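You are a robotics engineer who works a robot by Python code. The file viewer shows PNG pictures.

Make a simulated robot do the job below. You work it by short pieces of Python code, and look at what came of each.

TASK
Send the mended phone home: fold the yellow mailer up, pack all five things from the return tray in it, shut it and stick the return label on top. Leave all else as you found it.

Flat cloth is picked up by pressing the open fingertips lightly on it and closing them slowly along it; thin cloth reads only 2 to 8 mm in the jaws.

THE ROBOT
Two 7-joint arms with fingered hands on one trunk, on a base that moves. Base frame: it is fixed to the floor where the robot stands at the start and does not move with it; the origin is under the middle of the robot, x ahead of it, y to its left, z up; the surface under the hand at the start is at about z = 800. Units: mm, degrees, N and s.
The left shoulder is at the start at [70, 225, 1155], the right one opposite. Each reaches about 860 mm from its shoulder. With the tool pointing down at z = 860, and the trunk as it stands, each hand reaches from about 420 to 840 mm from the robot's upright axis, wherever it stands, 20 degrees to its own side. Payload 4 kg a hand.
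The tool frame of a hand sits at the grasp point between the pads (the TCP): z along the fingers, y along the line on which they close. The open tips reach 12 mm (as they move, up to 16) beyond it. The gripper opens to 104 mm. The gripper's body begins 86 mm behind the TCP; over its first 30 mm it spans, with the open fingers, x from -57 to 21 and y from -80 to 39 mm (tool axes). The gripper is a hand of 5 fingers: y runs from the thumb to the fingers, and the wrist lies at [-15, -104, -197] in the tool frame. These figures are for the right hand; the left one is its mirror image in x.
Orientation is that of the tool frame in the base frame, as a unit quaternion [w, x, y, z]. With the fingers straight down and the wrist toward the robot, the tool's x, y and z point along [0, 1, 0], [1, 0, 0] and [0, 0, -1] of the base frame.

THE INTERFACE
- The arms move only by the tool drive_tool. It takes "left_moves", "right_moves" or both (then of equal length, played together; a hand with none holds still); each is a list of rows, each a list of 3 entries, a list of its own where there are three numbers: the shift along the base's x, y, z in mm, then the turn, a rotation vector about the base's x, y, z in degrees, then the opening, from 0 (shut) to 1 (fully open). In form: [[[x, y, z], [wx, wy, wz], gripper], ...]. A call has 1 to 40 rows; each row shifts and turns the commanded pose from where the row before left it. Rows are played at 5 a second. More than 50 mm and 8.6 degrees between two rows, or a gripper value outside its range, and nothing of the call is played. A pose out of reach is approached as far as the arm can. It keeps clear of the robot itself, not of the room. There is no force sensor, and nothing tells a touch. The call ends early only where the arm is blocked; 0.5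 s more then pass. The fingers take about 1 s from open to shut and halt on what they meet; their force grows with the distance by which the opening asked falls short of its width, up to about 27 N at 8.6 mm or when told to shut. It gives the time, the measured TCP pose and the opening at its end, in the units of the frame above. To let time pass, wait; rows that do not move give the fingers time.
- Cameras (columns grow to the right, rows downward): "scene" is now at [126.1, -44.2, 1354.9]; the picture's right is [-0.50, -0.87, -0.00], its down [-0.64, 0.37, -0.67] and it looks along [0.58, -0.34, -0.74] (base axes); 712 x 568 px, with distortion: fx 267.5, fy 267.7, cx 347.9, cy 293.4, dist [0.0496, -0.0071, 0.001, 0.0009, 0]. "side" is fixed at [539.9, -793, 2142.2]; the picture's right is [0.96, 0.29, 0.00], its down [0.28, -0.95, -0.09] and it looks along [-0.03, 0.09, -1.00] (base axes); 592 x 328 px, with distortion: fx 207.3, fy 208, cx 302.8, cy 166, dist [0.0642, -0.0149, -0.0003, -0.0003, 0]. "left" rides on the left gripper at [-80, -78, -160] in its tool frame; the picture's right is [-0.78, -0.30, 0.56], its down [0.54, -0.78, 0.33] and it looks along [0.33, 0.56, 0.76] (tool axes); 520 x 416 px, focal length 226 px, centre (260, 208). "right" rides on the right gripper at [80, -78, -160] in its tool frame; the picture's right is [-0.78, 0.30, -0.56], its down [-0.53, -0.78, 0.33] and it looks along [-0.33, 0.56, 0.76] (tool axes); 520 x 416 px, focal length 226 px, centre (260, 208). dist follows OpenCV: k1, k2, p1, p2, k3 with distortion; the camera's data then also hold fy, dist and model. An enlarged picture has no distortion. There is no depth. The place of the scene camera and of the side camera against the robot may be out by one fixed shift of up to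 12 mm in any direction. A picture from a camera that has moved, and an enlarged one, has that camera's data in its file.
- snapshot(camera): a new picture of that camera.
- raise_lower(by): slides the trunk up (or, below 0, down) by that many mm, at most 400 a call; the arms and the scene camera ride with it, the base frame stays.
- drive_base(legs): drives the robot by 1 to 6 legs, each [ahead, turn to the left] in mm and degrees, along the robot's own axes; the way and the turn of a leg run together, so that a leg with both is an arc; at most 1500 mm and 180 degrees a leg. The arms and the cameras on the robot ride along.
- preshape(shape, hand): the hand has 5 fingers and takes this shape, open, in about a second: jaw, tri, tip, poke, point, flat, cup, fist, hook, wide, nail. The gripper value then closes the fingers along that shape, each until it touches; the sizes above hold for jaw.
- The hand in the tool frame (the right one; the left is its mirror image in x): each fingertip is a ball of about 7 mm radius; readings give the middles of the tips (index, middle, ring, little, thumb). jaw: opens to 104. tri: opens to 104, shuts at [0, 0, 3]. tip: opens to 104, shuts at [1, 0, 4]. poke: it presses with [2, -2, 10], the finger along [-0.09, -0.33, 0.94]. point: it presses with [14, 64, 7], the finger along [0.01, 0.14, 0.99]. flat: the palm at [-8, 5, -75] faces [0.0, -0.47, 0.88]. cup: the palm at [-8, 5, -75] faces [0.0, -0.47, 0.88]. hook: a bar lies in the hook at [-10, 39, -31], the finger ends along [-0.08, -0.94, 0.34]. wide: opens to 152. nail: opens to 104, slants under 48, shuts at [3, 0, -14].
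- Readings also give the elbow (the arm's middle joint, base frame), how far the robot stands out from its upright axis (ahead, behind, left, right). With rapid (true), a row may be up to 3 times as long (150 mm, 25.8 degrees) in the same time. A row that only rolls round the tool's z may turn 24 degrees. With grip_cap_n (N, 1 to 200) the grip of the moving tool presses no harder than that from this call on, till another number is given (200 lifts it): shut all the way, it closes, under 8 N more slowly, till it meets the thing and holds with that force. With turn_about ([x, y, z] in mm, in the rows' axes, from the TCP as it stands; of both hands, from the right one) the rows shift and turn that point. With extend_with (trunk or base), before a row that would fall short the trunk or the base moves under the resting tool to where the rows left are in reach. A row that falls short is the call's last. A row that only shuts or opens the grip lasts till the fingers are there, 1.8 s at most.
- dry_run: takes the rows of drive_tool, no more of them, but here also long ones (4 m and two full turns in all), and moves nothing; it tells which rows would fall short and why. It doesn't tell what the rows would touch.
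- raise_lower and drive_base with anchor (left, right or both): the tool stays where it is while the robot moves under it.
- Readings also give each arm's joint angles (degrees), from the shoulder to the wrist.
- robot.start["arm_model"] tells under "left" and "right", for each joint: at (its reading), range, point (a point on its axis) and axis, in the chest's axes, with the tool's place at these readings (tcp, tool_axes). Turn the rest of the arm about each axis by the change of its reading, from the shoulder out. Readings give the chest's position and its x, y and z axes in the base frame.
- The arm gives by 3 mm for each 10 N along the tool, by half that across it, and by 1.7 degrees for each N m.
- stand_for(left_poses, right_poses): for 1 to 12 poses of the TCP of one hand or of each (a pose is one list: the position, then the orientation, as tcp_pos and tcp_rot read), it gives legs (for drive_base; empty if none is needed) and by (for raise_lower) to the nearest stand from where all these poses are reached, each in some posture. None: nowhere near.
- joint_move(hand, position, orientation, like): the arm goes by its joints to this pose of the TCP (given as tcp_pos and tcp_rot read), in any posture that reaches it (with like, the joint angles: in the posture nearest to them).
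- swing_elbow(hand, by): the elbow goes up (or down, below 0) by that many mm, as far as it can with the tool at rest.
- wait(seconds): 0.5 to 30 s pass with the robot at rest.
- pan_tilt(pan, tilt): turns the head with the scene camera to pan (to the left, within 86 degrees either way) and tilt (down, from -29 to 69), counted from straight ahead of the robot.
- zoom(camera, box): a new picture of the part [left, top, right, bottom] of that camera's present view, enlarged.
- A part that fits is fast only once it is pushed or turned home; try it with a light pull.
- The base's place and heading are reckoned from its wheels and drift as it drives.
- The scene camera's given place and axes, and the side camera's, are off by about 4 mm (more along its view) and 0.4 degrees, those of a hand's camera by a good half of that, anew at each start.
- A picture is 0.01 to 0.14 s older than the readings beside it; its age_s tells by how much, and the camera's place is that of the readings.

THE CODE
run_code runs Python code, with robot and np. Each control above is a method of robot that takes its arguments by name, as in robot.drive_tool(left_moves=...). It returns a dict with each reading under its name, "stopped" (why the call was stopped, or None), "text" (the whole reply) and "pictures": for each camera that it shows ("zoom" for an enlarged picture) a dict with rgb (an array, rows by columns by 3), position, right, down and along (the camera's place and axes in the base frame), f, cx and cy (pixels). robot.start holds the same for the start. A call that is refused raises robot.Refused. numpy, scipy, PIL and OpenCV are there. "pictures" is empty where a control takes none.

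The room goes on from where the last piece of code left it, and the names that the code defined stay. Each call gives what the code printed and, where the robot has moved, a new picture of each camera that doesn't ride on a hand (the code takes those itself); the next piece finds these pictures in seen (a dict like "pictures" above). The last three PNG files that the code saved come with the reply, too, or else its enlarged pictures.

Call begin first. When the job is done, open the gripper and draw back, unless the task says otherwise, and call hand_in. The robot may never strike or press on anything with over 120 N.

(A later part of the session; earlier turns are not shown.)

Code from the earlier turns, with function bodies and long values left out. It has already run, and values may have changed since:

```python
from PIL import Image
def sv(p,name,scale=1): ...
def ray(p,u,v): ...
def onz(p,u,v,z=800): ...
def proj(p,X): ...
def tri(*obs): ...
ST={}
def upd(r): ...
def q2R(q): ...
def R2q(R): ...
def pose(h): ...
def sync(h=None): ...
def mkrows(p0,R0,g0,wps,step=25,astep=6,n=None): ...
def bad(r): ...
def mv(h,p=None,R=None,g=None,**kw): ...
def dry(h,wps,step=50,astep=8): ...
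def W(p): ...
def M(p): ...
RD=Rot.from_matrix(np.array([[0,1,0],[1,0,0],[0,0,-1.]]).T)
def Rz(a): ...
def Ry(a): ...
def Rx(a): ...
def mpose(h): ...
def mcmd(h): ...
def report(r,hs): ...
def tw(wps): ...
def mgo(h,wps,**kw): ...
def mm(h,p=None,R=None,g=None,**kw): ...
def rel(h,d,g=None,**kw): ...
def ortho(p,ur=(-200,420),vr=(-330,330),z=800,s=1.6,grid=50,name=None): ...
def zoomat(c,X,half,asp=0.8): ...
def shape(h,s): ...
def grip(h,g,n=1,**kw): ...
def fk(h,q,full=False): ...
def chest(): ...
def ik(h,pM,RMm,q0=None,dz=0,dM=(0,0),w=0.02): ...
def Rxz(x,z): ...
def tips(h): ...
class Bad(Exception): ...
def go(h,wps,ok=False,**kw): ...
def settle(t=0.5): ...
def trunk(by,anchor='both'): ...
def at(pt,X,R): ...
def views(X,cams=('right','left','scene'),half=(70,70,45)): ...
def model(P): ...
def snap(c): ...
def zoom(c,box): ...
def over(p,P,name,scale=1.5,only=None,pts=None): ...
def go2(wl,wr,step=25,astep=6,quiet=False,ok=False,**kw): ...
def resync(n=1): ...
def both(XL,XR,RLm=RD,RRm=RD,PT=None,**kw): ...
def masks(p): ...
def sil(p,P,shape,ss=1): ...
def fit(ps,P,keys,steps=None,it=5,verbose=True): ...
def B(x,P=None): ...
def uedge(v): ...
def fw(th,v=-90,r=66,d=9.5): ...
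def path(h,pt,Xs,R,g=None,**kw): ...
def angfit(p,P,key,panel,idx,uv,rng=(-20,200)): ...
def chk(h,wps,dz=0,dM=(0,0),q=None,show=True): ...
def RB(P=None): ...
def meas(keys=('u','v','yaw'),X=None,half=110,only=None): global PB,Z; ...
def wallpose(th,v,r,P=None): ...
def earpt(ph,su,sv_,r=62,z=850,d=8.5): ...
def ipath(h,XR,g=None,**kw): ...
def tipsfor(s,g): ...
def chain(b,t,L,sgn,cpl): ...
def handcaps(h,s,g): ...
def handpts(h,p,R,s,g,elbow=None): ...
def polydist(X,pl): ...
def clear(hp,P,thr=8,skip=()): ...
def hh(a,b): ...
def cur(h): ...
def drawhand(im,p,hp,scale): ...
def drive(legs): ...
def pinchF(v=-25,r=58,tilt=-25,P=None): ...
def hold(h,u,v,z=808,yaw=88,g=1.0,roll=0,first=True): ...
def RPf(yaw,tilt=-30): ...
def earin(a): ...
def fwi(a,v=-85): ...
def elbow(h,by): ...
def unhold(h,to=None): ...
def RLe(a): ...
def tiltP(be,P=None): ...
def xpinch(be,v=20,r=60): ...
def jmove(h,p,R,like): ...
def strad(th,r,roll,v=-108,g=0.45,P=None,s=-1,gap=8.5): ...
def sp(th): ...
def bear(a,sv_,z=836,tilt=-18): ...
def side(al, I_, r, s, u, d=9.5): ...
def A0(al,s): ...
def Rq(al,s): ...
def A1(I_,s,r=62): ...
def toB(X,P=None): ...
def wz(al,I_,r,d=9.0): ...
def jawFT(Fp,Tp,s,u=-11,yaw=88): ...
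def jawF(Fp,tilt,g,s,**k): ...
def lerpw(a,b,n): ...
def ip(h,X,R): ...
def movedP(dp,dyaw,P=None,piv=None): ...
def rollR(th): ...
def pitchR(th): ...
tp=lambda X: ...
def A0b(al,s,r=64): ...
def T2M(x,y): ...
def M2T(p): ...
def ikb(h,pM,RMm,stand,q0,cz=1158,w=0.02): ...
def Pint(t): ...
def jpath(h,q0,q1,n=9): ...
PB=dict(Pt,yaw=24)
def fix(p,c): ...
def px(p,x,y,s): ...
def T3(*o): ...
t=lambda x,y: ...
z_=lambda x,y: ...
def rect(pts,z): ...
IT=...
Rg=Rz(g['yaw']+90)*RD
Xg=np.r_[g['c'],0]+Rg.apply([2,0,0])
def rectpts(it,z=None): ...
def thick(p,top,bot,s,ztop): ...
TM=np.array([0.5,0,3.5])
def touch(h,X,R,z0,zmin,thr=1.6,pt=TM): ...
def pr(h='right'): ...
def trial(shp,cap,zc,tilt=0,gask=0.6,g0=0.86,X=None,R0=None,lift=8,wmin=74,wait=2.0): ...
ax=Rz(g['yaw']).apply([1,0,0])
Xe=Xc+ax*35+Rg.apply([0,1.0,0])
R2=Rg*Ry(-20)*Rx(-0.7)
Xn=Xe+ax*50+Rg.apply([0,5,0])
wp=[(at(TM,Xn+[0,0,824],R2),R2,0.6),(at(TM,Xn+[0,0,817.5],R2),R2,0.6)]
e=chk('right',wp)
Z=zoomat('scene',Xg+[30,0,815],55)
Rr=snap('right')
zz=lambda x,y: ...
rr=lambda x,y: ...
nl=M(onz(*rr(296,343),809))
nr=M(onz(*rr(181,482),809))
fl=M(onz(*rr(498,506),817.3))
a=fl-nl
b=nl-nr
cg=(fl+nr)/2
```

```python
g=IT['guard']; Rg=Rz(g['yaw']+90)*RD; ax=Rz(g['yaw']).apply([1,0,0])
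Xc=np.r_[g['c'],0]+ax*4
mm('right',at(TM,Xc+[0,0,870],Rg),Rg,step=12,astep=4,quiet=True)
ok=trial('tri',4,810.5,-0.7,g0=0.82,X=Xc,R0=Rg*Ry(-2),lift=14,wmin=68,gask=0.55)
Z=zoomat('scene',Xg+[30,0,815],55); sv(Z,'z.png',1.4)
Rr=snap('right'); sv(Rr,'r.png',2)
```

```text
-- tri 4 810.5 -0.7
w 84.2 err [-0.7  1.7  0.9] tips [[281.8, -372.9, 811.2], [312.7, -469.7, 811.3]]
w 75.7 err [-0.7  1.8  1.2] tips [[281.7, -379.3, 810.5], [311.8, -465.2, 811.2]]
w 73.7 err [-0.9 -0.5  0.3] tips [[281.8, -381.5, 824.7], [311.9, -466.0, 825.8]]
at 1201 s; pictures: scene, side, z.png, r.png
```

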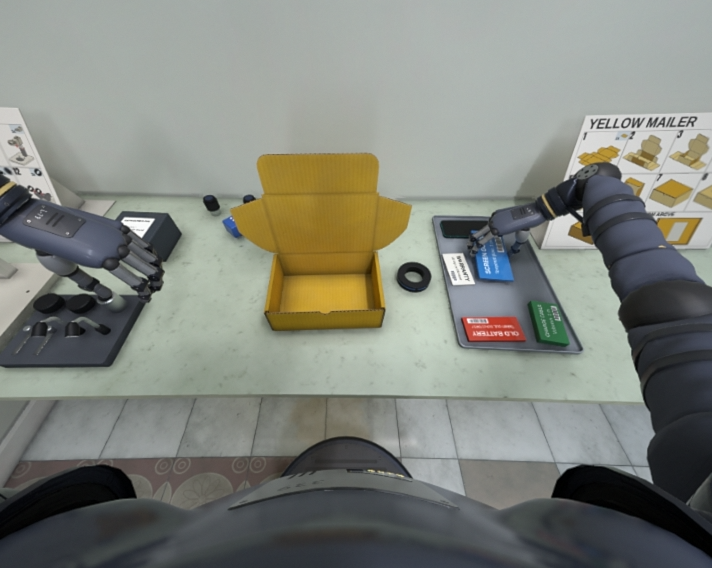

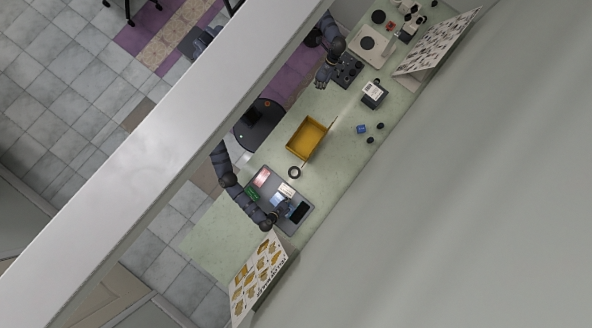

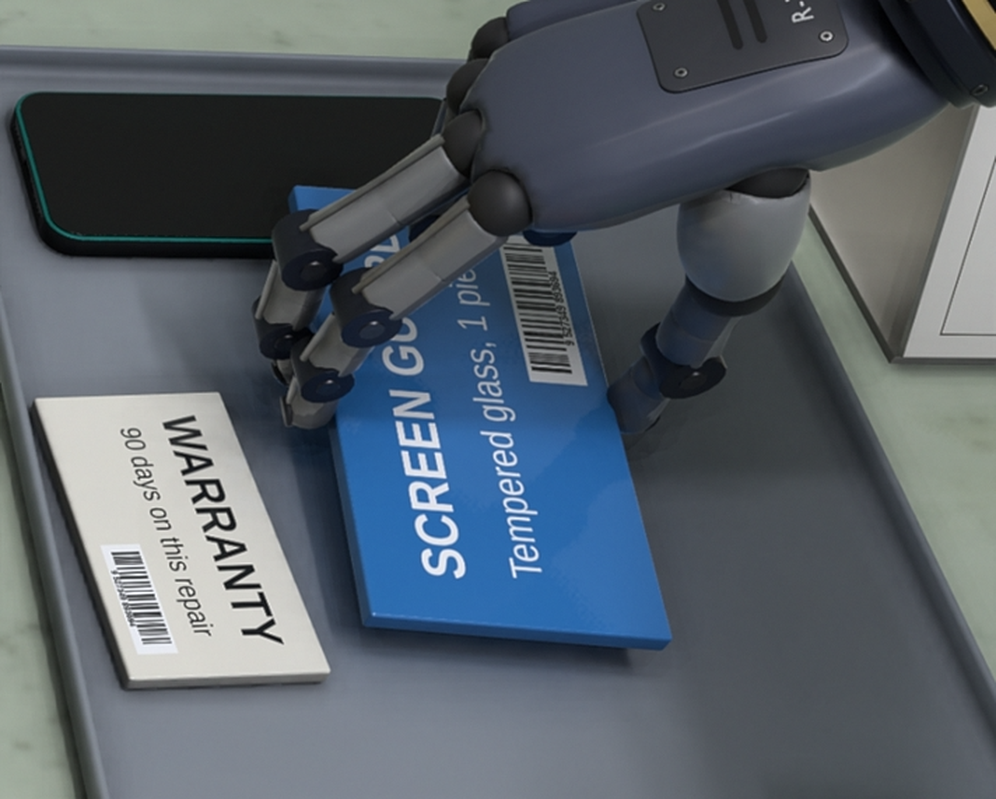

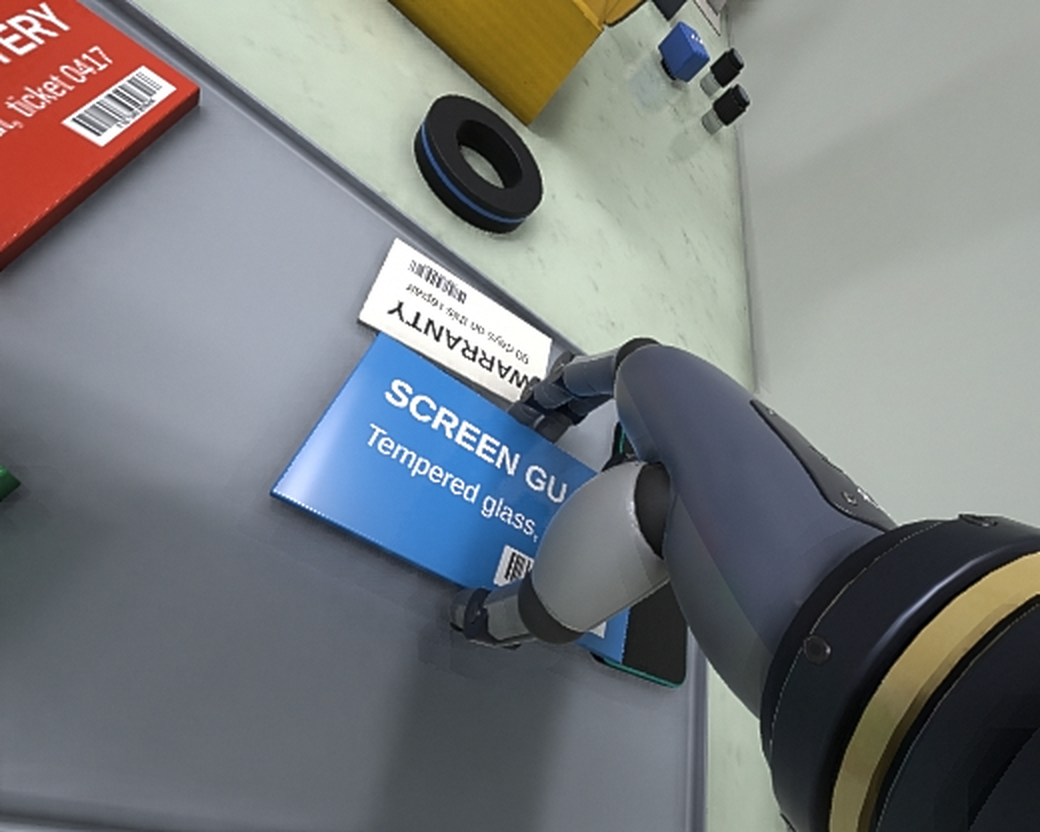

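```python
r0=zoomat('right',tips('right')[4],60)
upd(robot.wait(seconds=10)); pr()
r1=zoomat('right',tips('right')[4],60)
Image.fromarray(np.hstack([r0['rgb'],r1['rgb']]).astype('uint8')).save('r.png')
Rbx=RB()*RD
def TT(x,y,z): return np.r_[T2M(x,y),z]
print(M2T([PB['u'],PB['v']]))
p0,R0_=mcmd('right')
way=[(np.r_[p0[:2]-ax[:2]*60,860],Rg),(TT(10,-440,880),Rz(70)*RD),(TT(-20,-340,925),Rz(35)*RD),(TT(-10,-200,925),Rbx),(B([-4,0,925]),Rbx),(B([-2,0,820]),Rbx)]
chk('right',way)
```

```text
w 74.4 err [-0.9 -0.4  0.3] tips [[281.8, -381.3, 824.7], [311.1, -466.9, 824.2]]
[ 12.67 -76.01]
right [ 243. -435.  860.] [ 50  50 -36  66  95 -92 -78] 0.0 elbow [ -12. -630. 1020.] wrist [ 281. -533. 1057.]
right [ 150. -414.  880.] [ 28  72 -31 109  91 -60 -27] 0.0 elbow [ -98. -729. 1060.] wrist [ 128. -517. 1077.]
right [  89. -329.  925.] [ 33  57 -30 135  50 -86  39] 0.0 elbow [ -65. -676. 1000.] wrist [  13. -401. 1122.]
right [  54. -193.  925.] [  47   25  -51  129   27 -112   61] 0.0 elbow [  -3. -502.  951.] wrist [ -37. -245. 1122.]
right [ 33. -69. 925.] [  56    6  -62  111   22 -112   67] 0.0 elbow [   5. -385.  970.] wrist [ -59. -122. 1122.]
right [ 34. -69. 820.] [ 47  11 -70 106  14 -98  70] 0.0 elbow [ -19. -417.  931.] wrist [ -57. -121. 1017.]
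at 1211 s; pictures: scene, side, r.png
```

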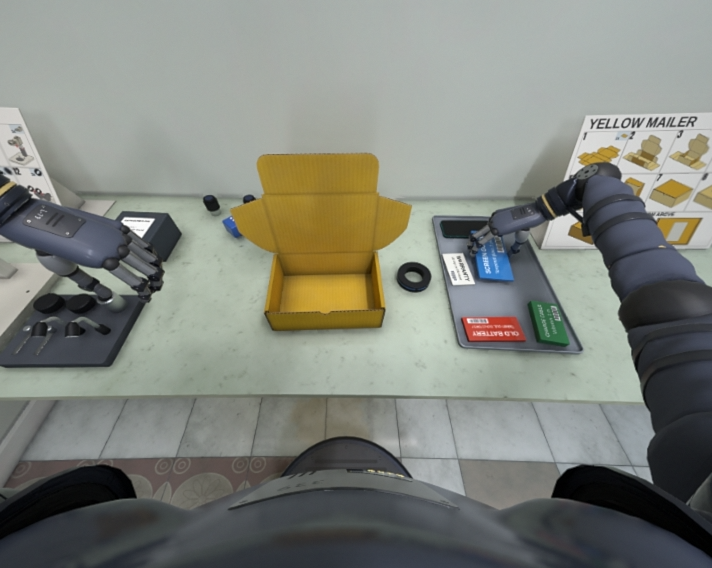

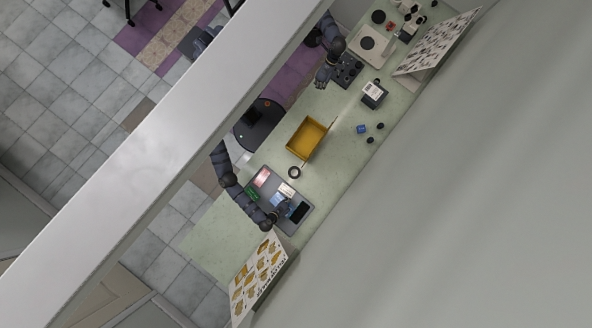

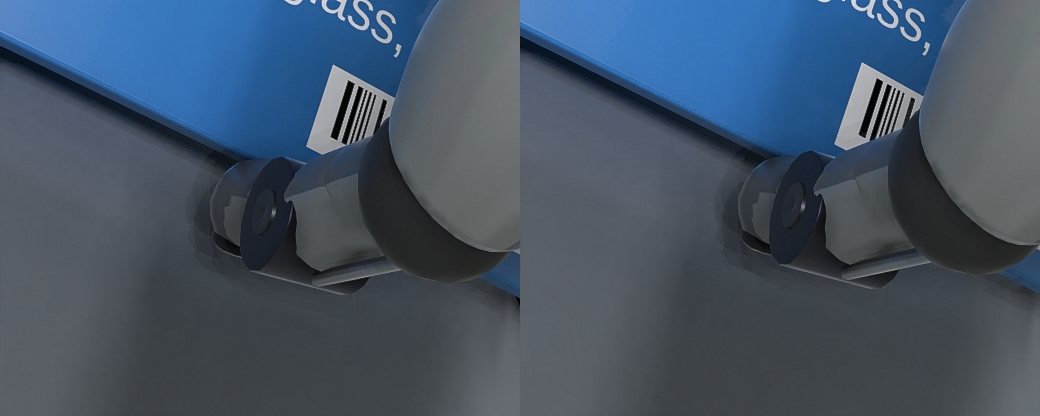

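```python
Rbx=RB()*Ry(-3)*RD
way=[(np.r_[p0[:2]-ax[:2]*60,850],Rg,0.55),(TT(20,-440,870),Rz(70)*RD,0.55),(TT(-5,-350,908),Rz(38)*Ry(-3)*RD,0.55),(TT(0,-200,908),Rbx,0.55),(B([-4,0,908]),Rbx,0.55)]
dry('right',tw(way+[(B([-2,0,820]),RB()*RD,0.55)]))
```

```text
every row is in reach
right fingertips at the last pose, as now bent (base frame): [[526.0, -508.0, 816.0], [522.0, -525.0, 816.0], [468.0, -524.0, 883.0], [464.0, -535.0, 888.0], [437.0, -487.0, 816.0]]
at 1211 s; pictures: scene, side
```

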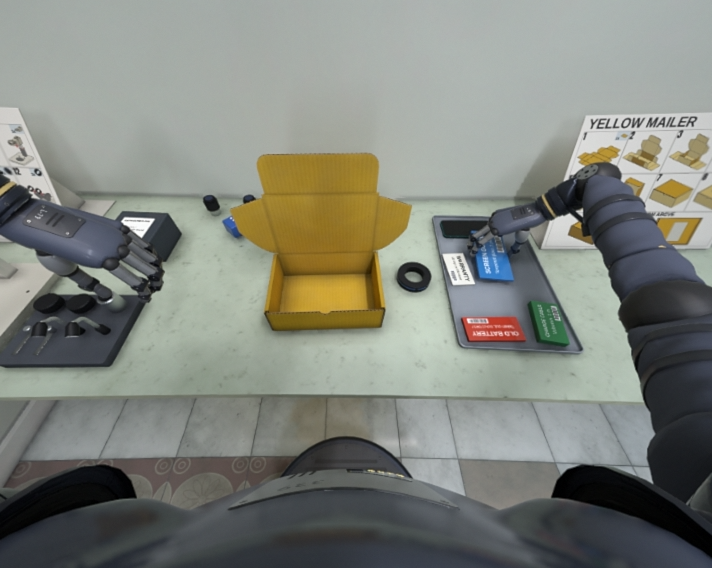

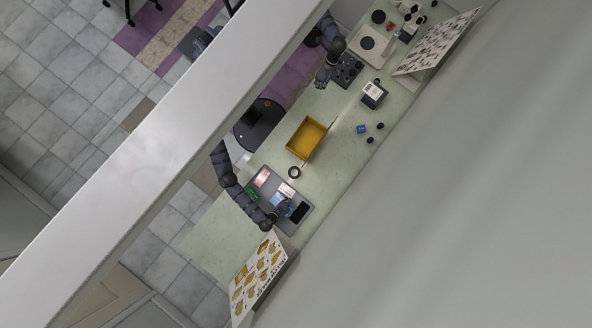

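```python
mgo('right',way[:3],step=10,astep=3); pr()
assert ST['right_width']>68
mgo('right',way[3:],step=10,astep=3); pr()
Z=zoomat('scene',B([0,0,860]),100); over(Z,PB,'z.png',1.3,only=['F','base','B','L'])
Rr=snap('right'); over(Rr,PB,'r.png',1.7,only=['F','base','B','L'])
```

```text
right pM [ 106.2 -332.9  908. ] err [-0.7  0.4  0. ] rerr [-0.2 -0.1  0.1] w 74.4 j [ 32  62 -34 132  50 -73  36]
w 74.4 err [-0.7  0.4  0. ] tips [[134.9, -298.7, 906.4], [71.0, -361.3, 902.7]]
right pM [ 33.6 -67.4 905.5] err [ 1.   2.1 -2.5] rerr [-0.2 -0.5  0.5] w 74.4 j [  56    9  -67  112   20 -108   71]
w 74.4 err [ 1.   2.1 -2.5] tips [[70.6, -42.6, 904.1], [-8.2, -84.9, 899.9]]
at 1224 s; pictures: scene, side, z.png, r.png
```

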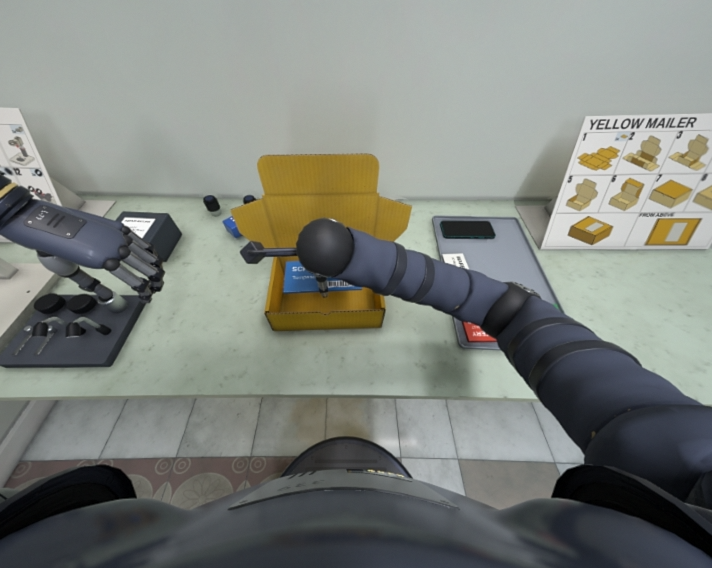

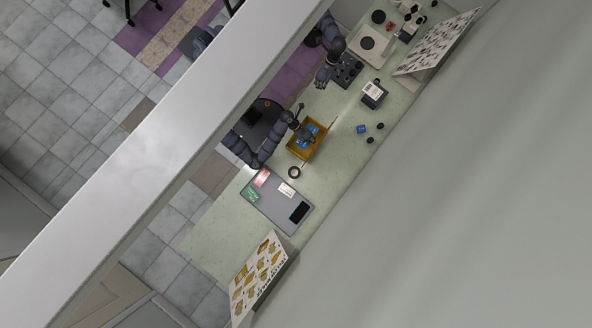

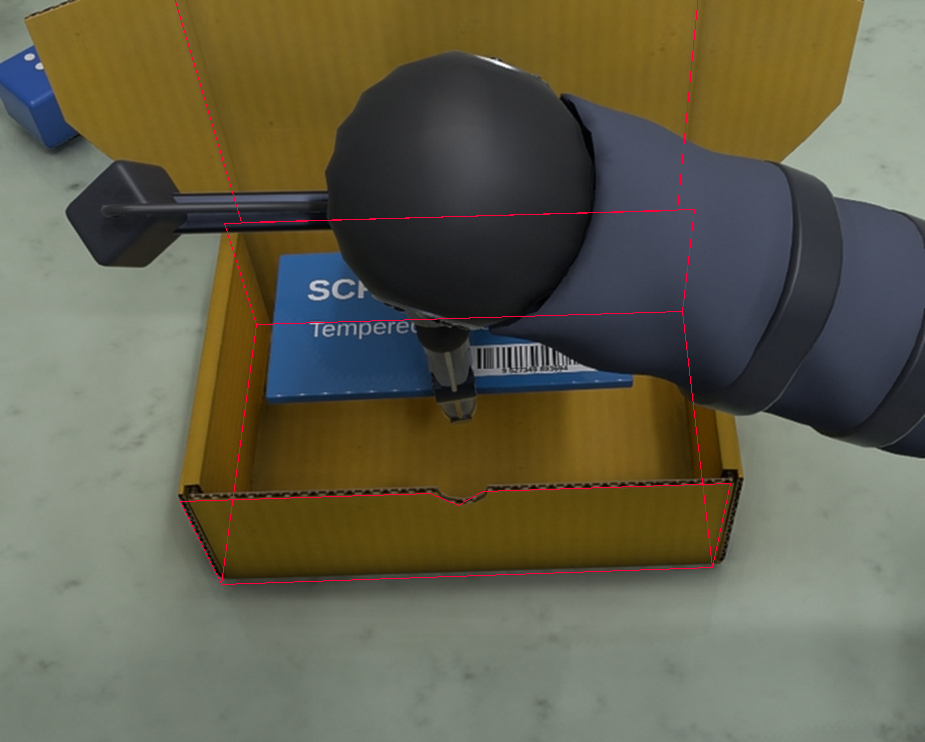

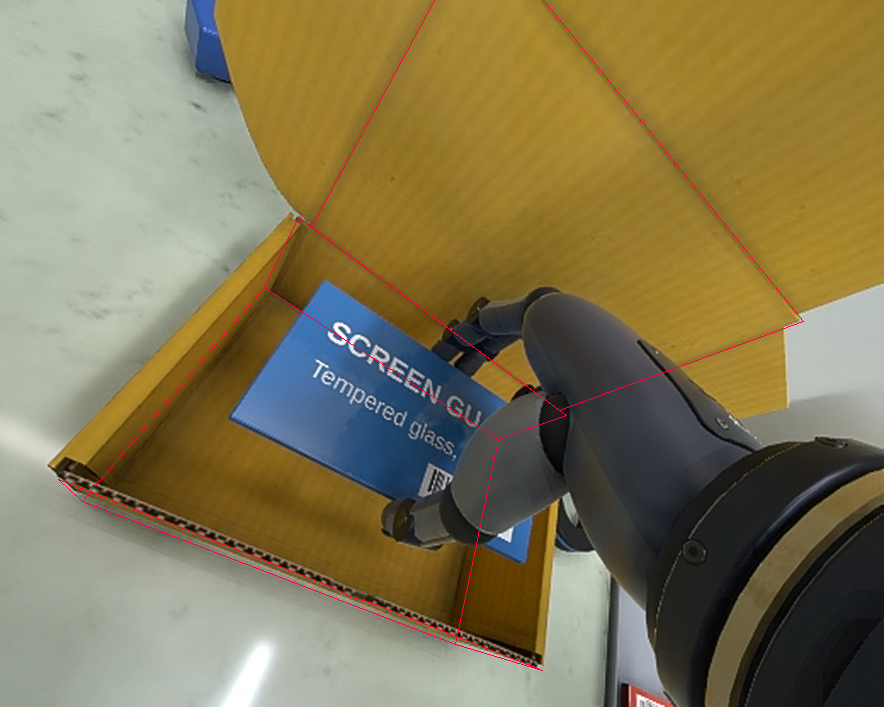

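```python
PB['u']+=2;PB['v']+=0.5
Rp=RB()*RD
mgo('right',[(B([-1,-3,860]),Rp,0.55),(B([-1,-3,822]),Rp,0.55)],step=8,astep=2); 
mm('right',B([-1,-3,814]),Rp,step=2.5); pr()
grip('right',0.84,n=3)
mm('right',B([-3,-3,905]),Rbx,step=15)
Rr=snap('right'); over(Rr,PB,'r.png',1.7,only=['F','base','B','L'])
mgo('right',[(TT(0,-200,908),Rbx,0.84),(TT(-5,-350,908),Rz(30)*Ry(-3)*RD,0.84),(TT(120,-440,900),Rz(18)*RD,0.84)],step=25,astep=6)
upd(robot.wait(seconds=0.5)); sync('right')
Z=zoomat('scene',B([0,0,860]),100); over(Z,PB,'z.png',1.3,only=['F','base','B','L'])
RA=snap('right'); sv(RA,'r2.png',2)
```

```text
right pM [ 38.8 -72.  820.2] err [ 0.4 -1.3 -1.8] rerr [-0.1 -0.1  0.1] w 74.4 j [ 52  13 -74 106  18 -97  74]
right pM [ 38.5 -70.8 815.2] err [ 0.1 -0.1  1.2] rerr [ 0.  -0.4  0.3] w 74.3 j [ 52  13 -75 106  18 -95  75]
w 74.3 err [ 0.1 -0.1  1.2] tips [[75.5, -46.1, 811.5], [-3.5, -88.2, 812.0]]
right pM [ 35.3 -71.  905. ] err [-1.2  0.4  0. ] rerr [ 0.  -0.2 -0. ] w 85.6 j [  61   12  -72  113   25 -105   77]
right pM [ 255.4 -381.4  900.7] err [ 1.4 -2.7  0.7] rerr [ 0.1 -0.1  0.4] w 85.6 j [ 56  61 -56 103  52 -68  41]
at 1236 s; pictures: scene, side, r.png, z.png, r2.png
```

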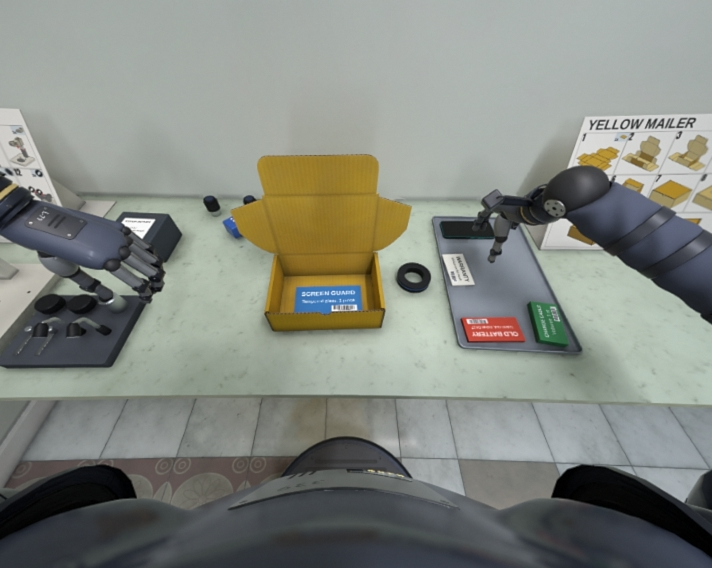

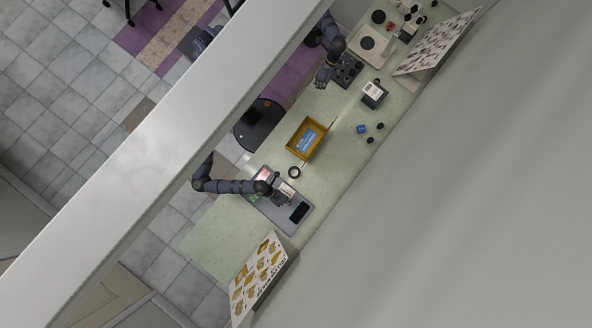

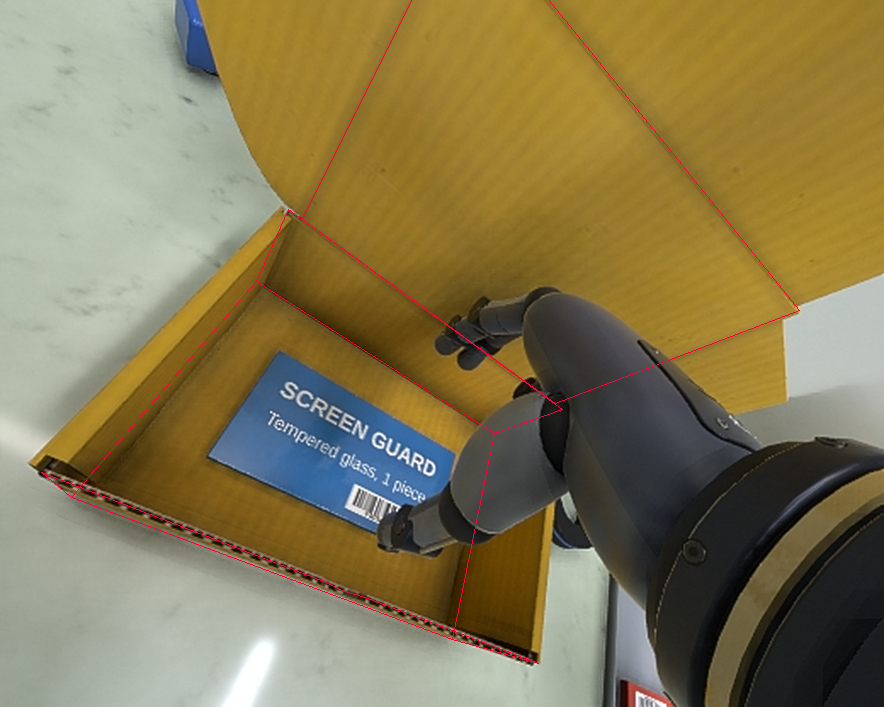

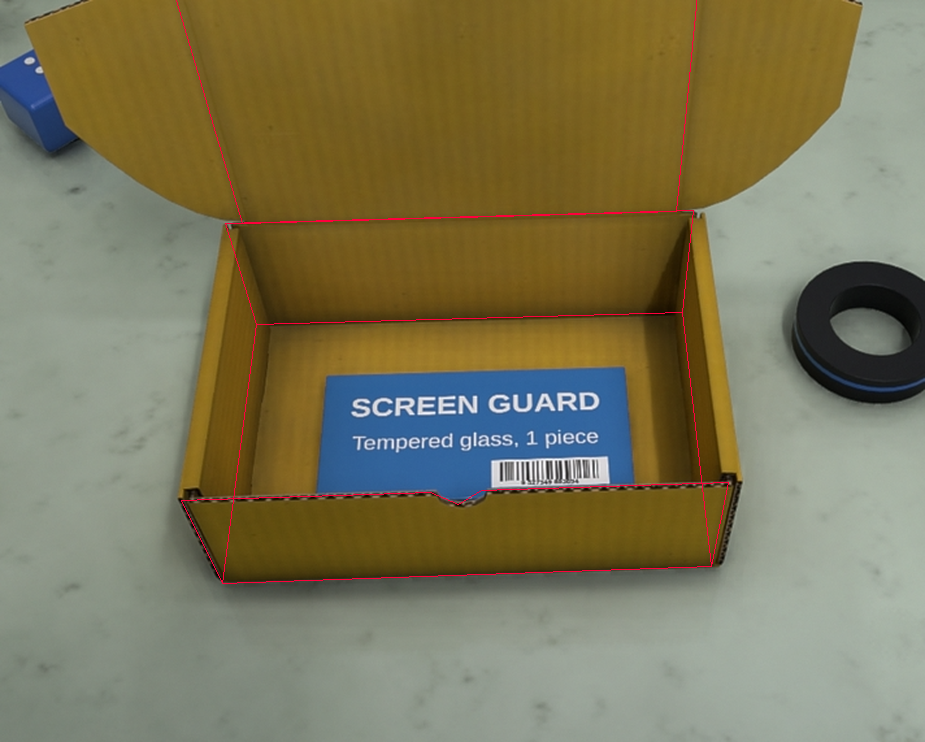

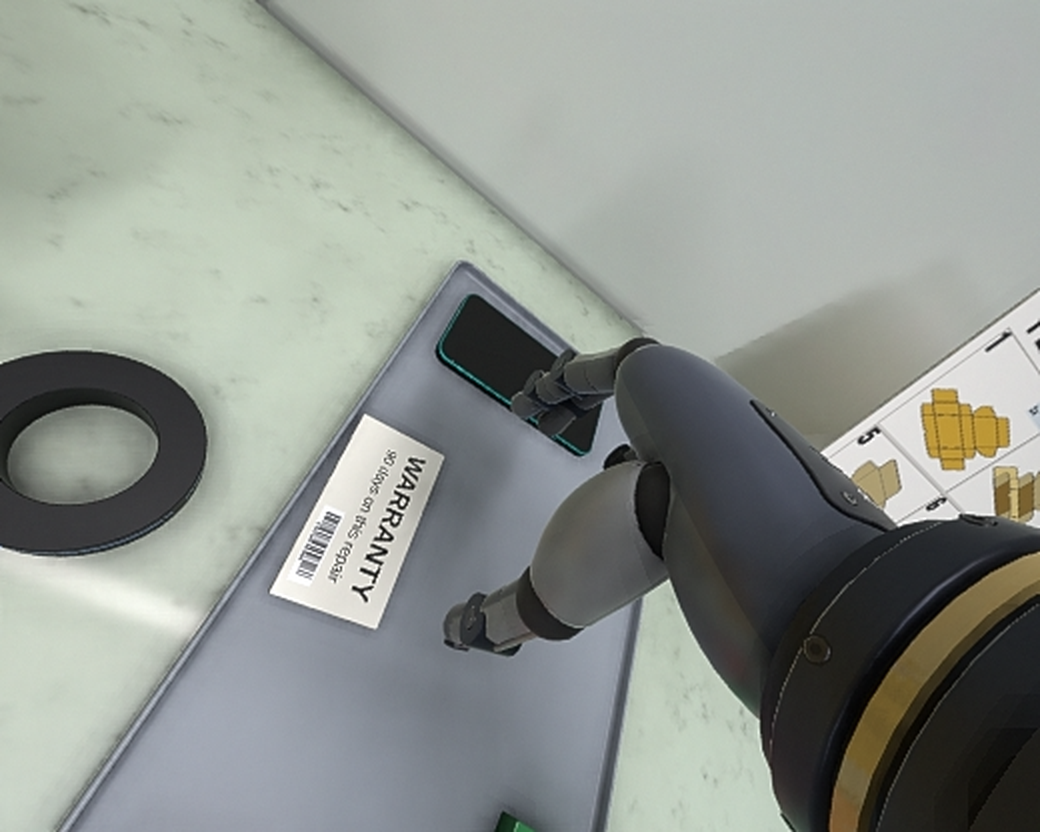

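```python
ph=IT['phone']; Rph=Rz(ph['yaw'])*RD
mm('right',np.r_[ph['c'],870]+Rph.apply([-30,-25,0]),Rph,0.8,step=20)
upd(robot.wait(seconds=0.5)); sync('right')
RA=snap('right'); over(RA,None,'r.png',2,pts=rectpts(ph))
RZ=zoomat('right',np.r_[ph['c'],808]+Rph.apply([50,10,0]),75); over(RZ,None,'rz.png',2,pts=rectpts(ph))
ortho(RA,(300,500),(-480,-240),810.5,4,grid=20,name='o.png')
```

```text
right pM [ 380.1 -393.8  871.2] err [-1.5  0.1  1.2] rerr [ 0.2  0.2 -0.1] w 82.2 j [ 63  46 -56  67  56 -60  18]
at 1238 s; pictures: scene, side, r.png, rz.png, o.png
```

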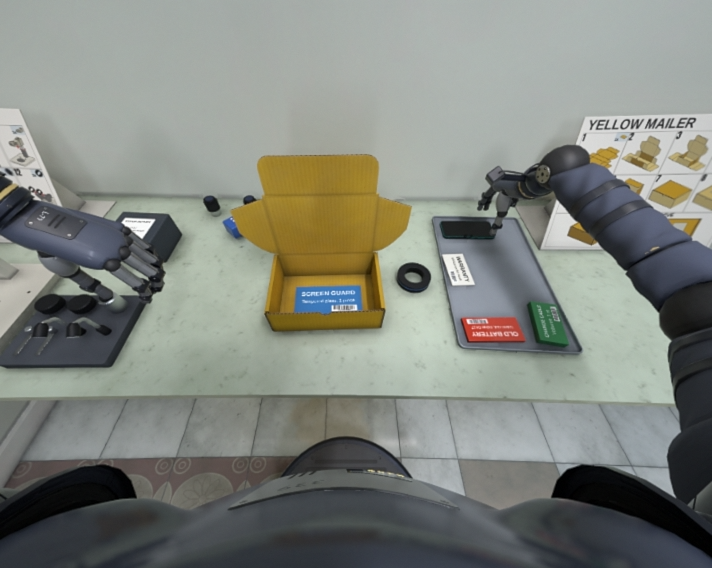

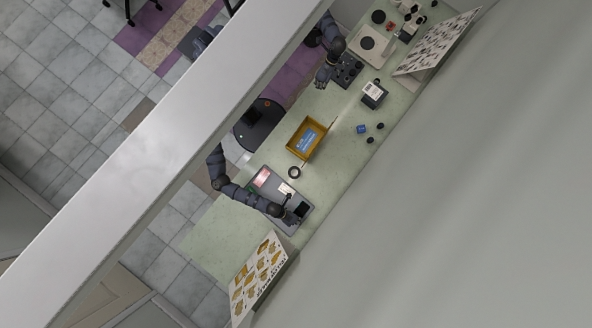

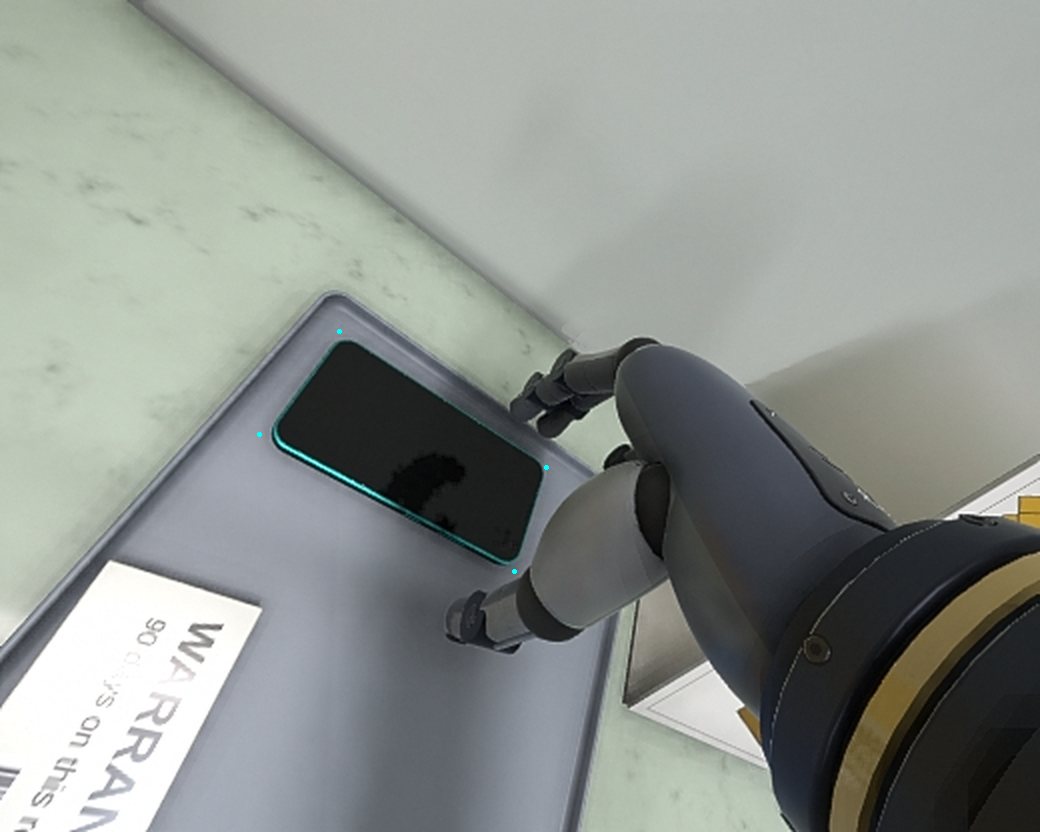

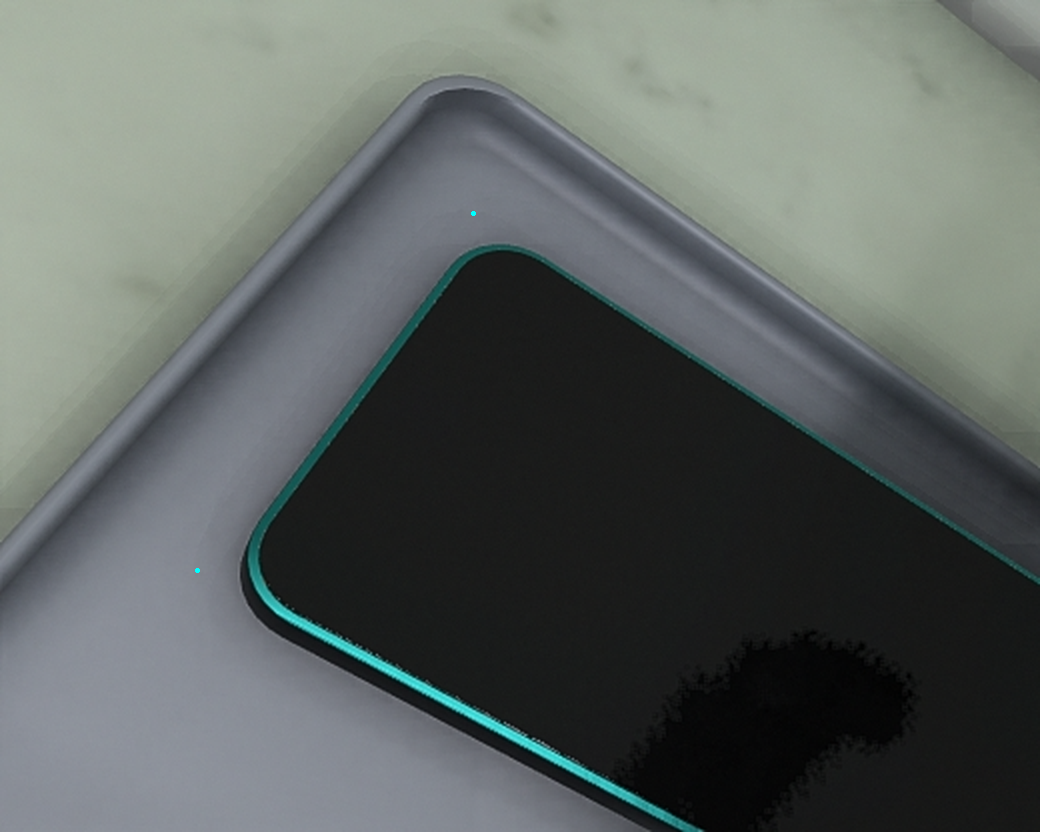

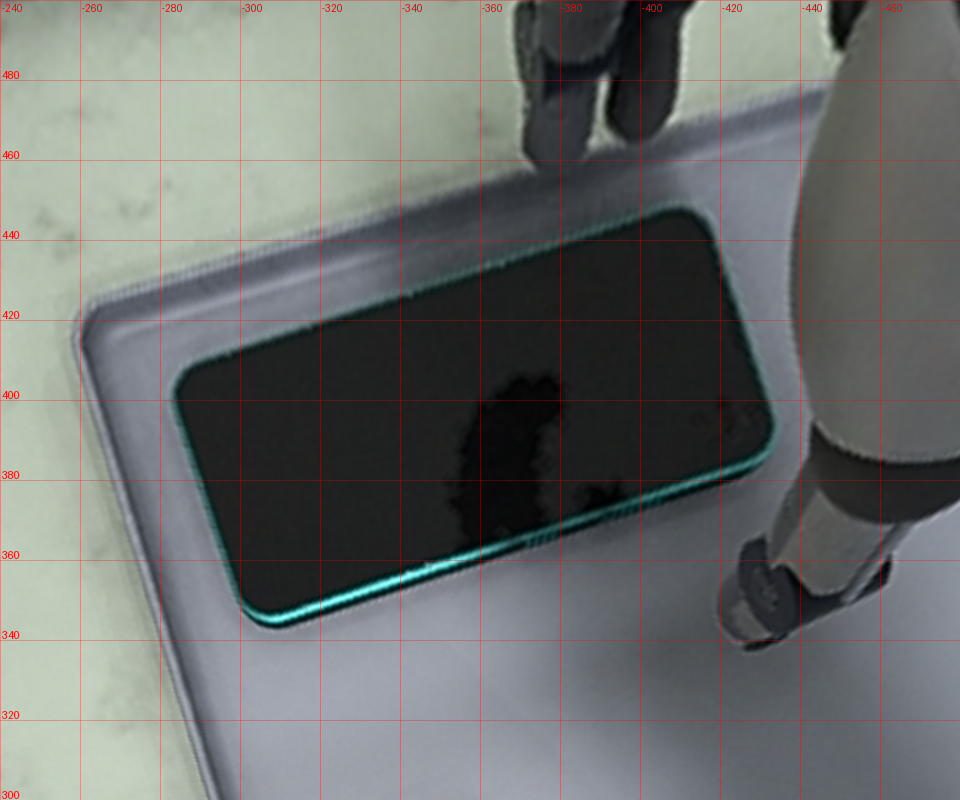

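```python
ph.update(c=np.array([396.3,-358.7]),la=66,lb=139,yaw=17.8); Rph=Rz(ph['yaw'])*RD
Xp=np.r_[ph['c'],0]+Rph.apply([0,-1.0,0])
mm('right',at(TM,Xp+[0,0,850],Rph),Rph,0.72,step=15,quiet=True)
ok=trial('tri',8,810.2,-0.7,g0=0.72,X=Xp,R0=Rph,lift=14,wmin=58,gask=0.45)
Z=zoomat('scene',Xp+[0,0,815],45); sv(Z,'z.png',1.4)
Rr=snap('right'); sv(Rr,'r.png',2)
```

```text
-- tri 8 810.2 -0.7
w 75.9 err [ 0.8 -0.3  1.8] tips [[436.3, -337.6, 812.2], [352.9, -373.1, 811.8]]
w 65.5 err [ 0.6 -0.3  2. ] tips [[430.9, -339.0, 811.9], [356.3, -372.3, 812.5]]
w 45.5 err [-0.3 -0.3  2.2] tips [[421.1, -342.0, 826.7], [366.0, -368.5, 826.1]]
at 1250 s; pictures: scene, side, z.png, r.png
```

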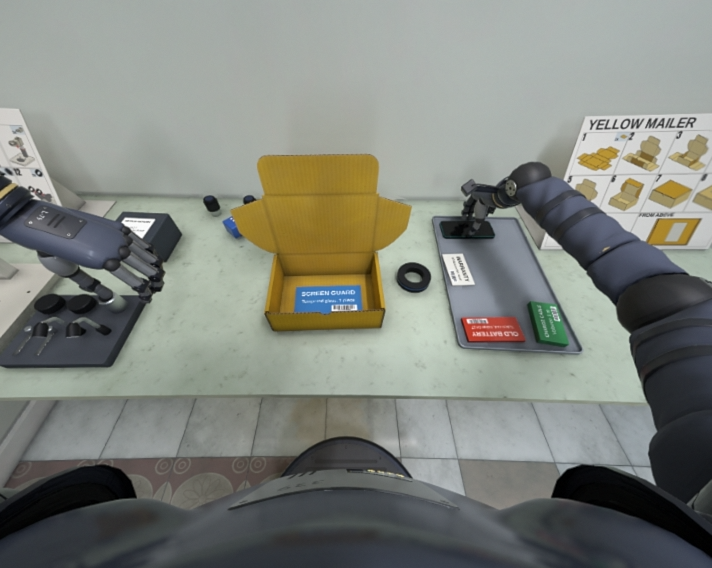

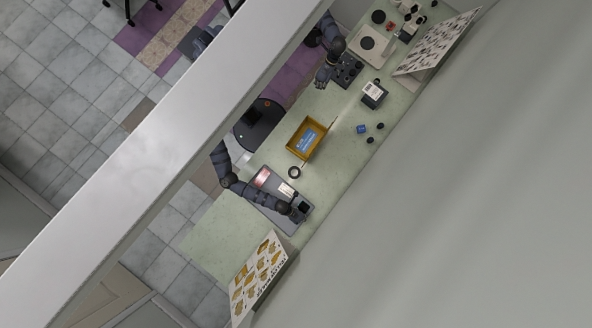

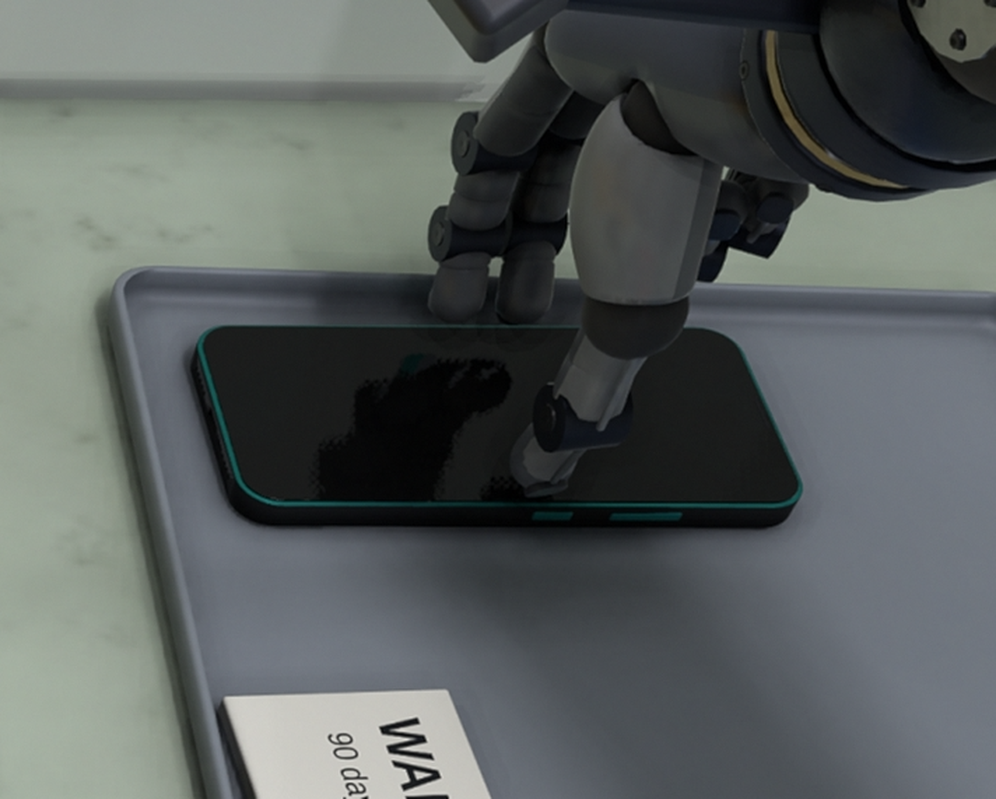

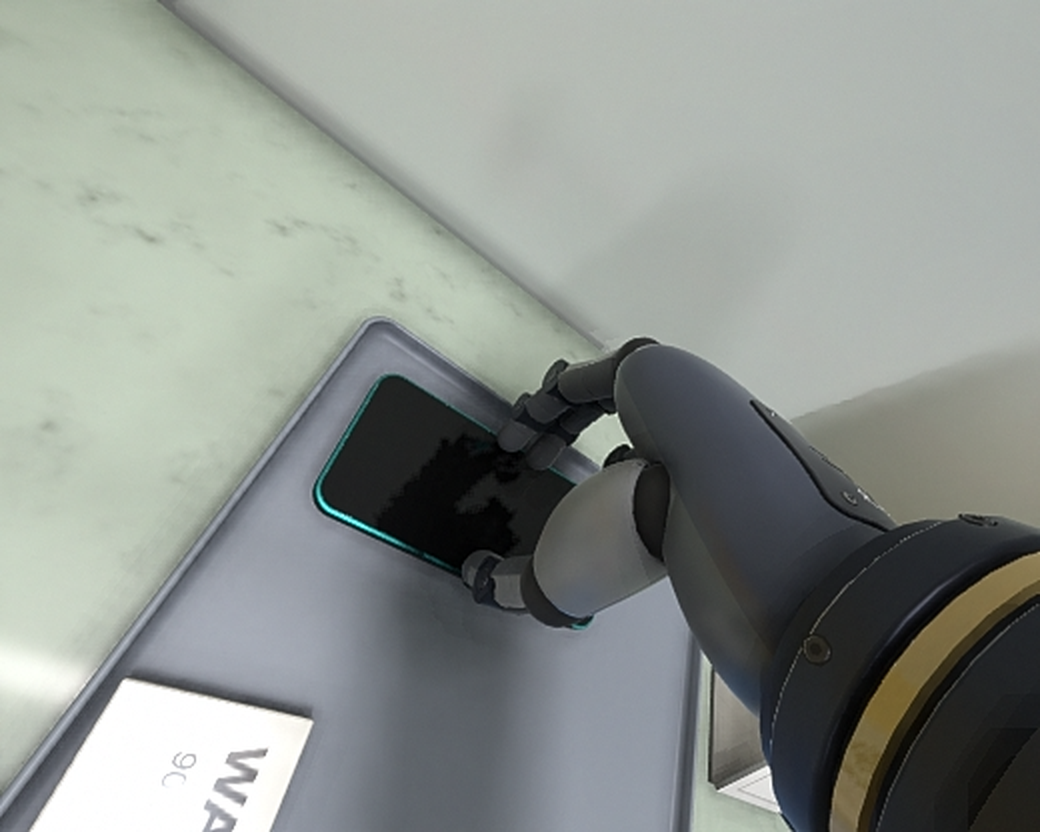

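```python
Xp=np.r_[ph['c'],0]+Rph.apply([3,-1.0,0])
ok=trial('tri',10,806.0,-0.7,g0=0.70,X=Xp,R0=Rph,lift=18,wmin=58,gask=0.45)
Z=zoomat('scene',Xp+[0,0,815],45); sv(Z,'z.png',1.4)
```

```text
-- tri 10 806.0 -0.7
w 70.2 err [-1.   0.9  6. ] tips [[431.5, -333.8, 812.0], [351.5, -369.4, 812.6]]
w 65.4 err [-2.4  1.4  6.5] tips [[427.6, -334.9, 812.0], [354.6, -368.8, 813.0]]
w 64.5 err [-1.8 -0.   0.2] tips [[429.2, -335.2, 824.1], [355.6, -368.8, 824.3]]
at 1261 s; pictures: scene, side, z.png
```

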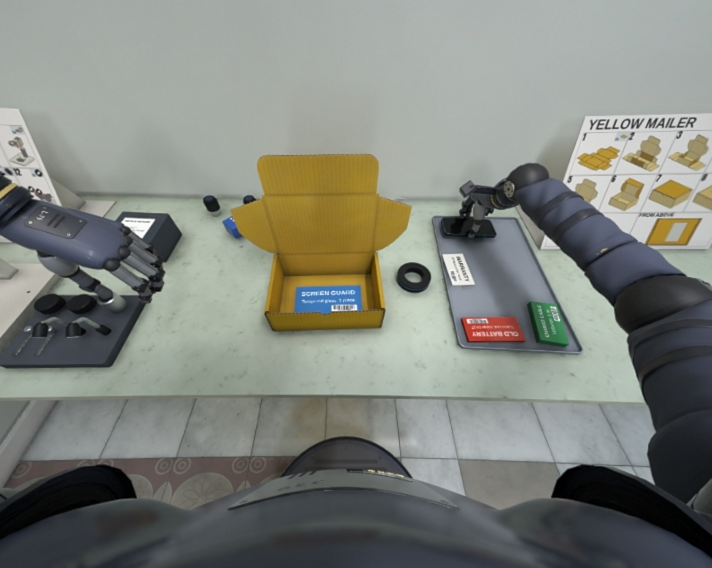

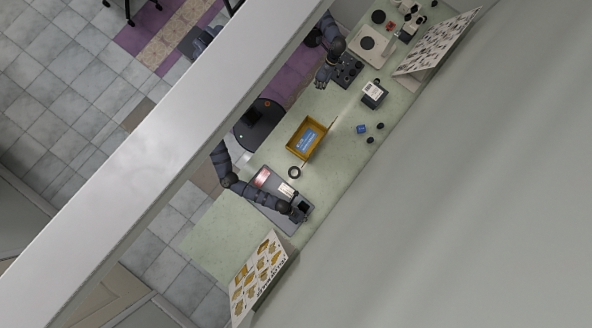

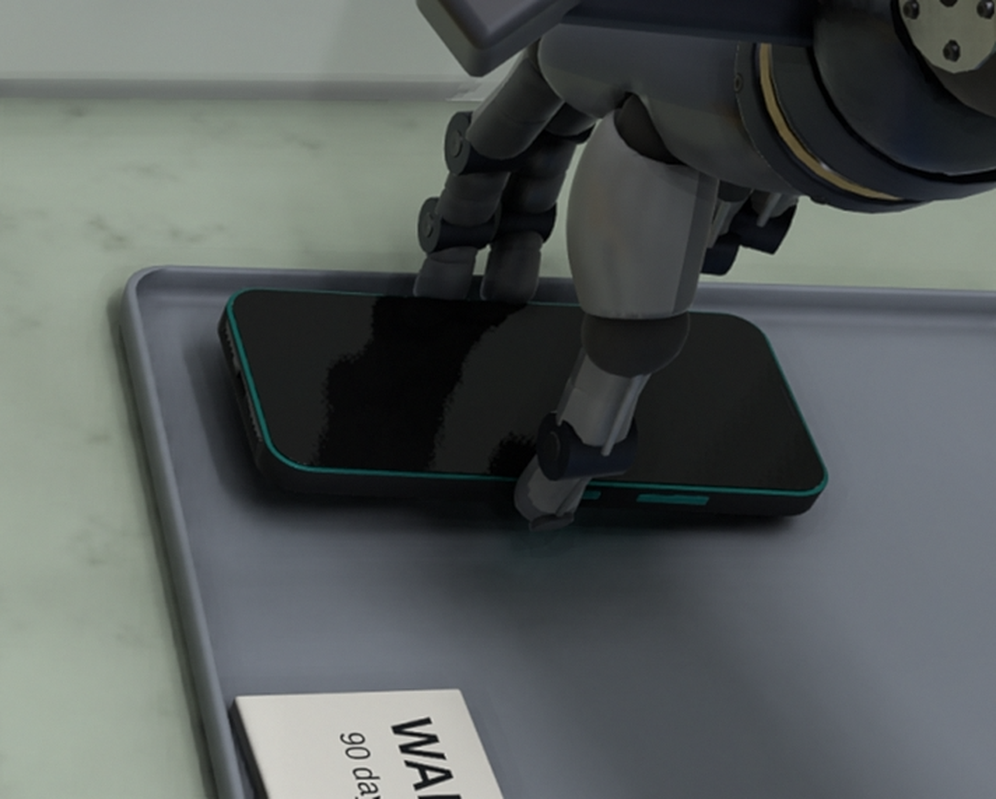

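```python
R=Rph*Rx(-0.7)
Xq=Xp+Rph.apply([38,-12,0])
mm('right',at(TM,Xq+[0,0,824],R),R,step=3,quiet=True); pr()
mm('right',at(TM,Xq+[0,0,814.5],R),R,step=2,quiet=True); pr()
grip('right',0.74,n=3)
mm('right',at(TM,Xq+Rph.apply([-20,-20,0])+[0,0,860],R),R,step=8)
upd(robot.wait(seconds=0.5)); sync('right')
Z=zoomat('scene',Xp+[0,0,815],45); sv(Z,'z.png',1.4)
RA=snap('right'); sv(RA,'r.png',2)
ortho(RA,(280,480),(-440,-200),815.5,4,grid=20,name='o.png')
```

```text
w 64.5 err [-0.9 -1.5  0.2] tips [[407.5, -305.2, 823.9], [333.5, -337.7, 824.3]]
w 64.4 err [-1.1 -1.5  1.2] tips [[407.2, -305.2, 815.5], [333.2, -337.7, 815.7]]
right pM [ 357.3 -350.4  862.4] err [-1.2 -1.1 -1.1] rerr [0.  0.2 0. ] w 76.0 j [ 62  45 -58  74  51 -61  28]
at 1270 s; pictures: scene, side, z.png, r.png, o.png
```

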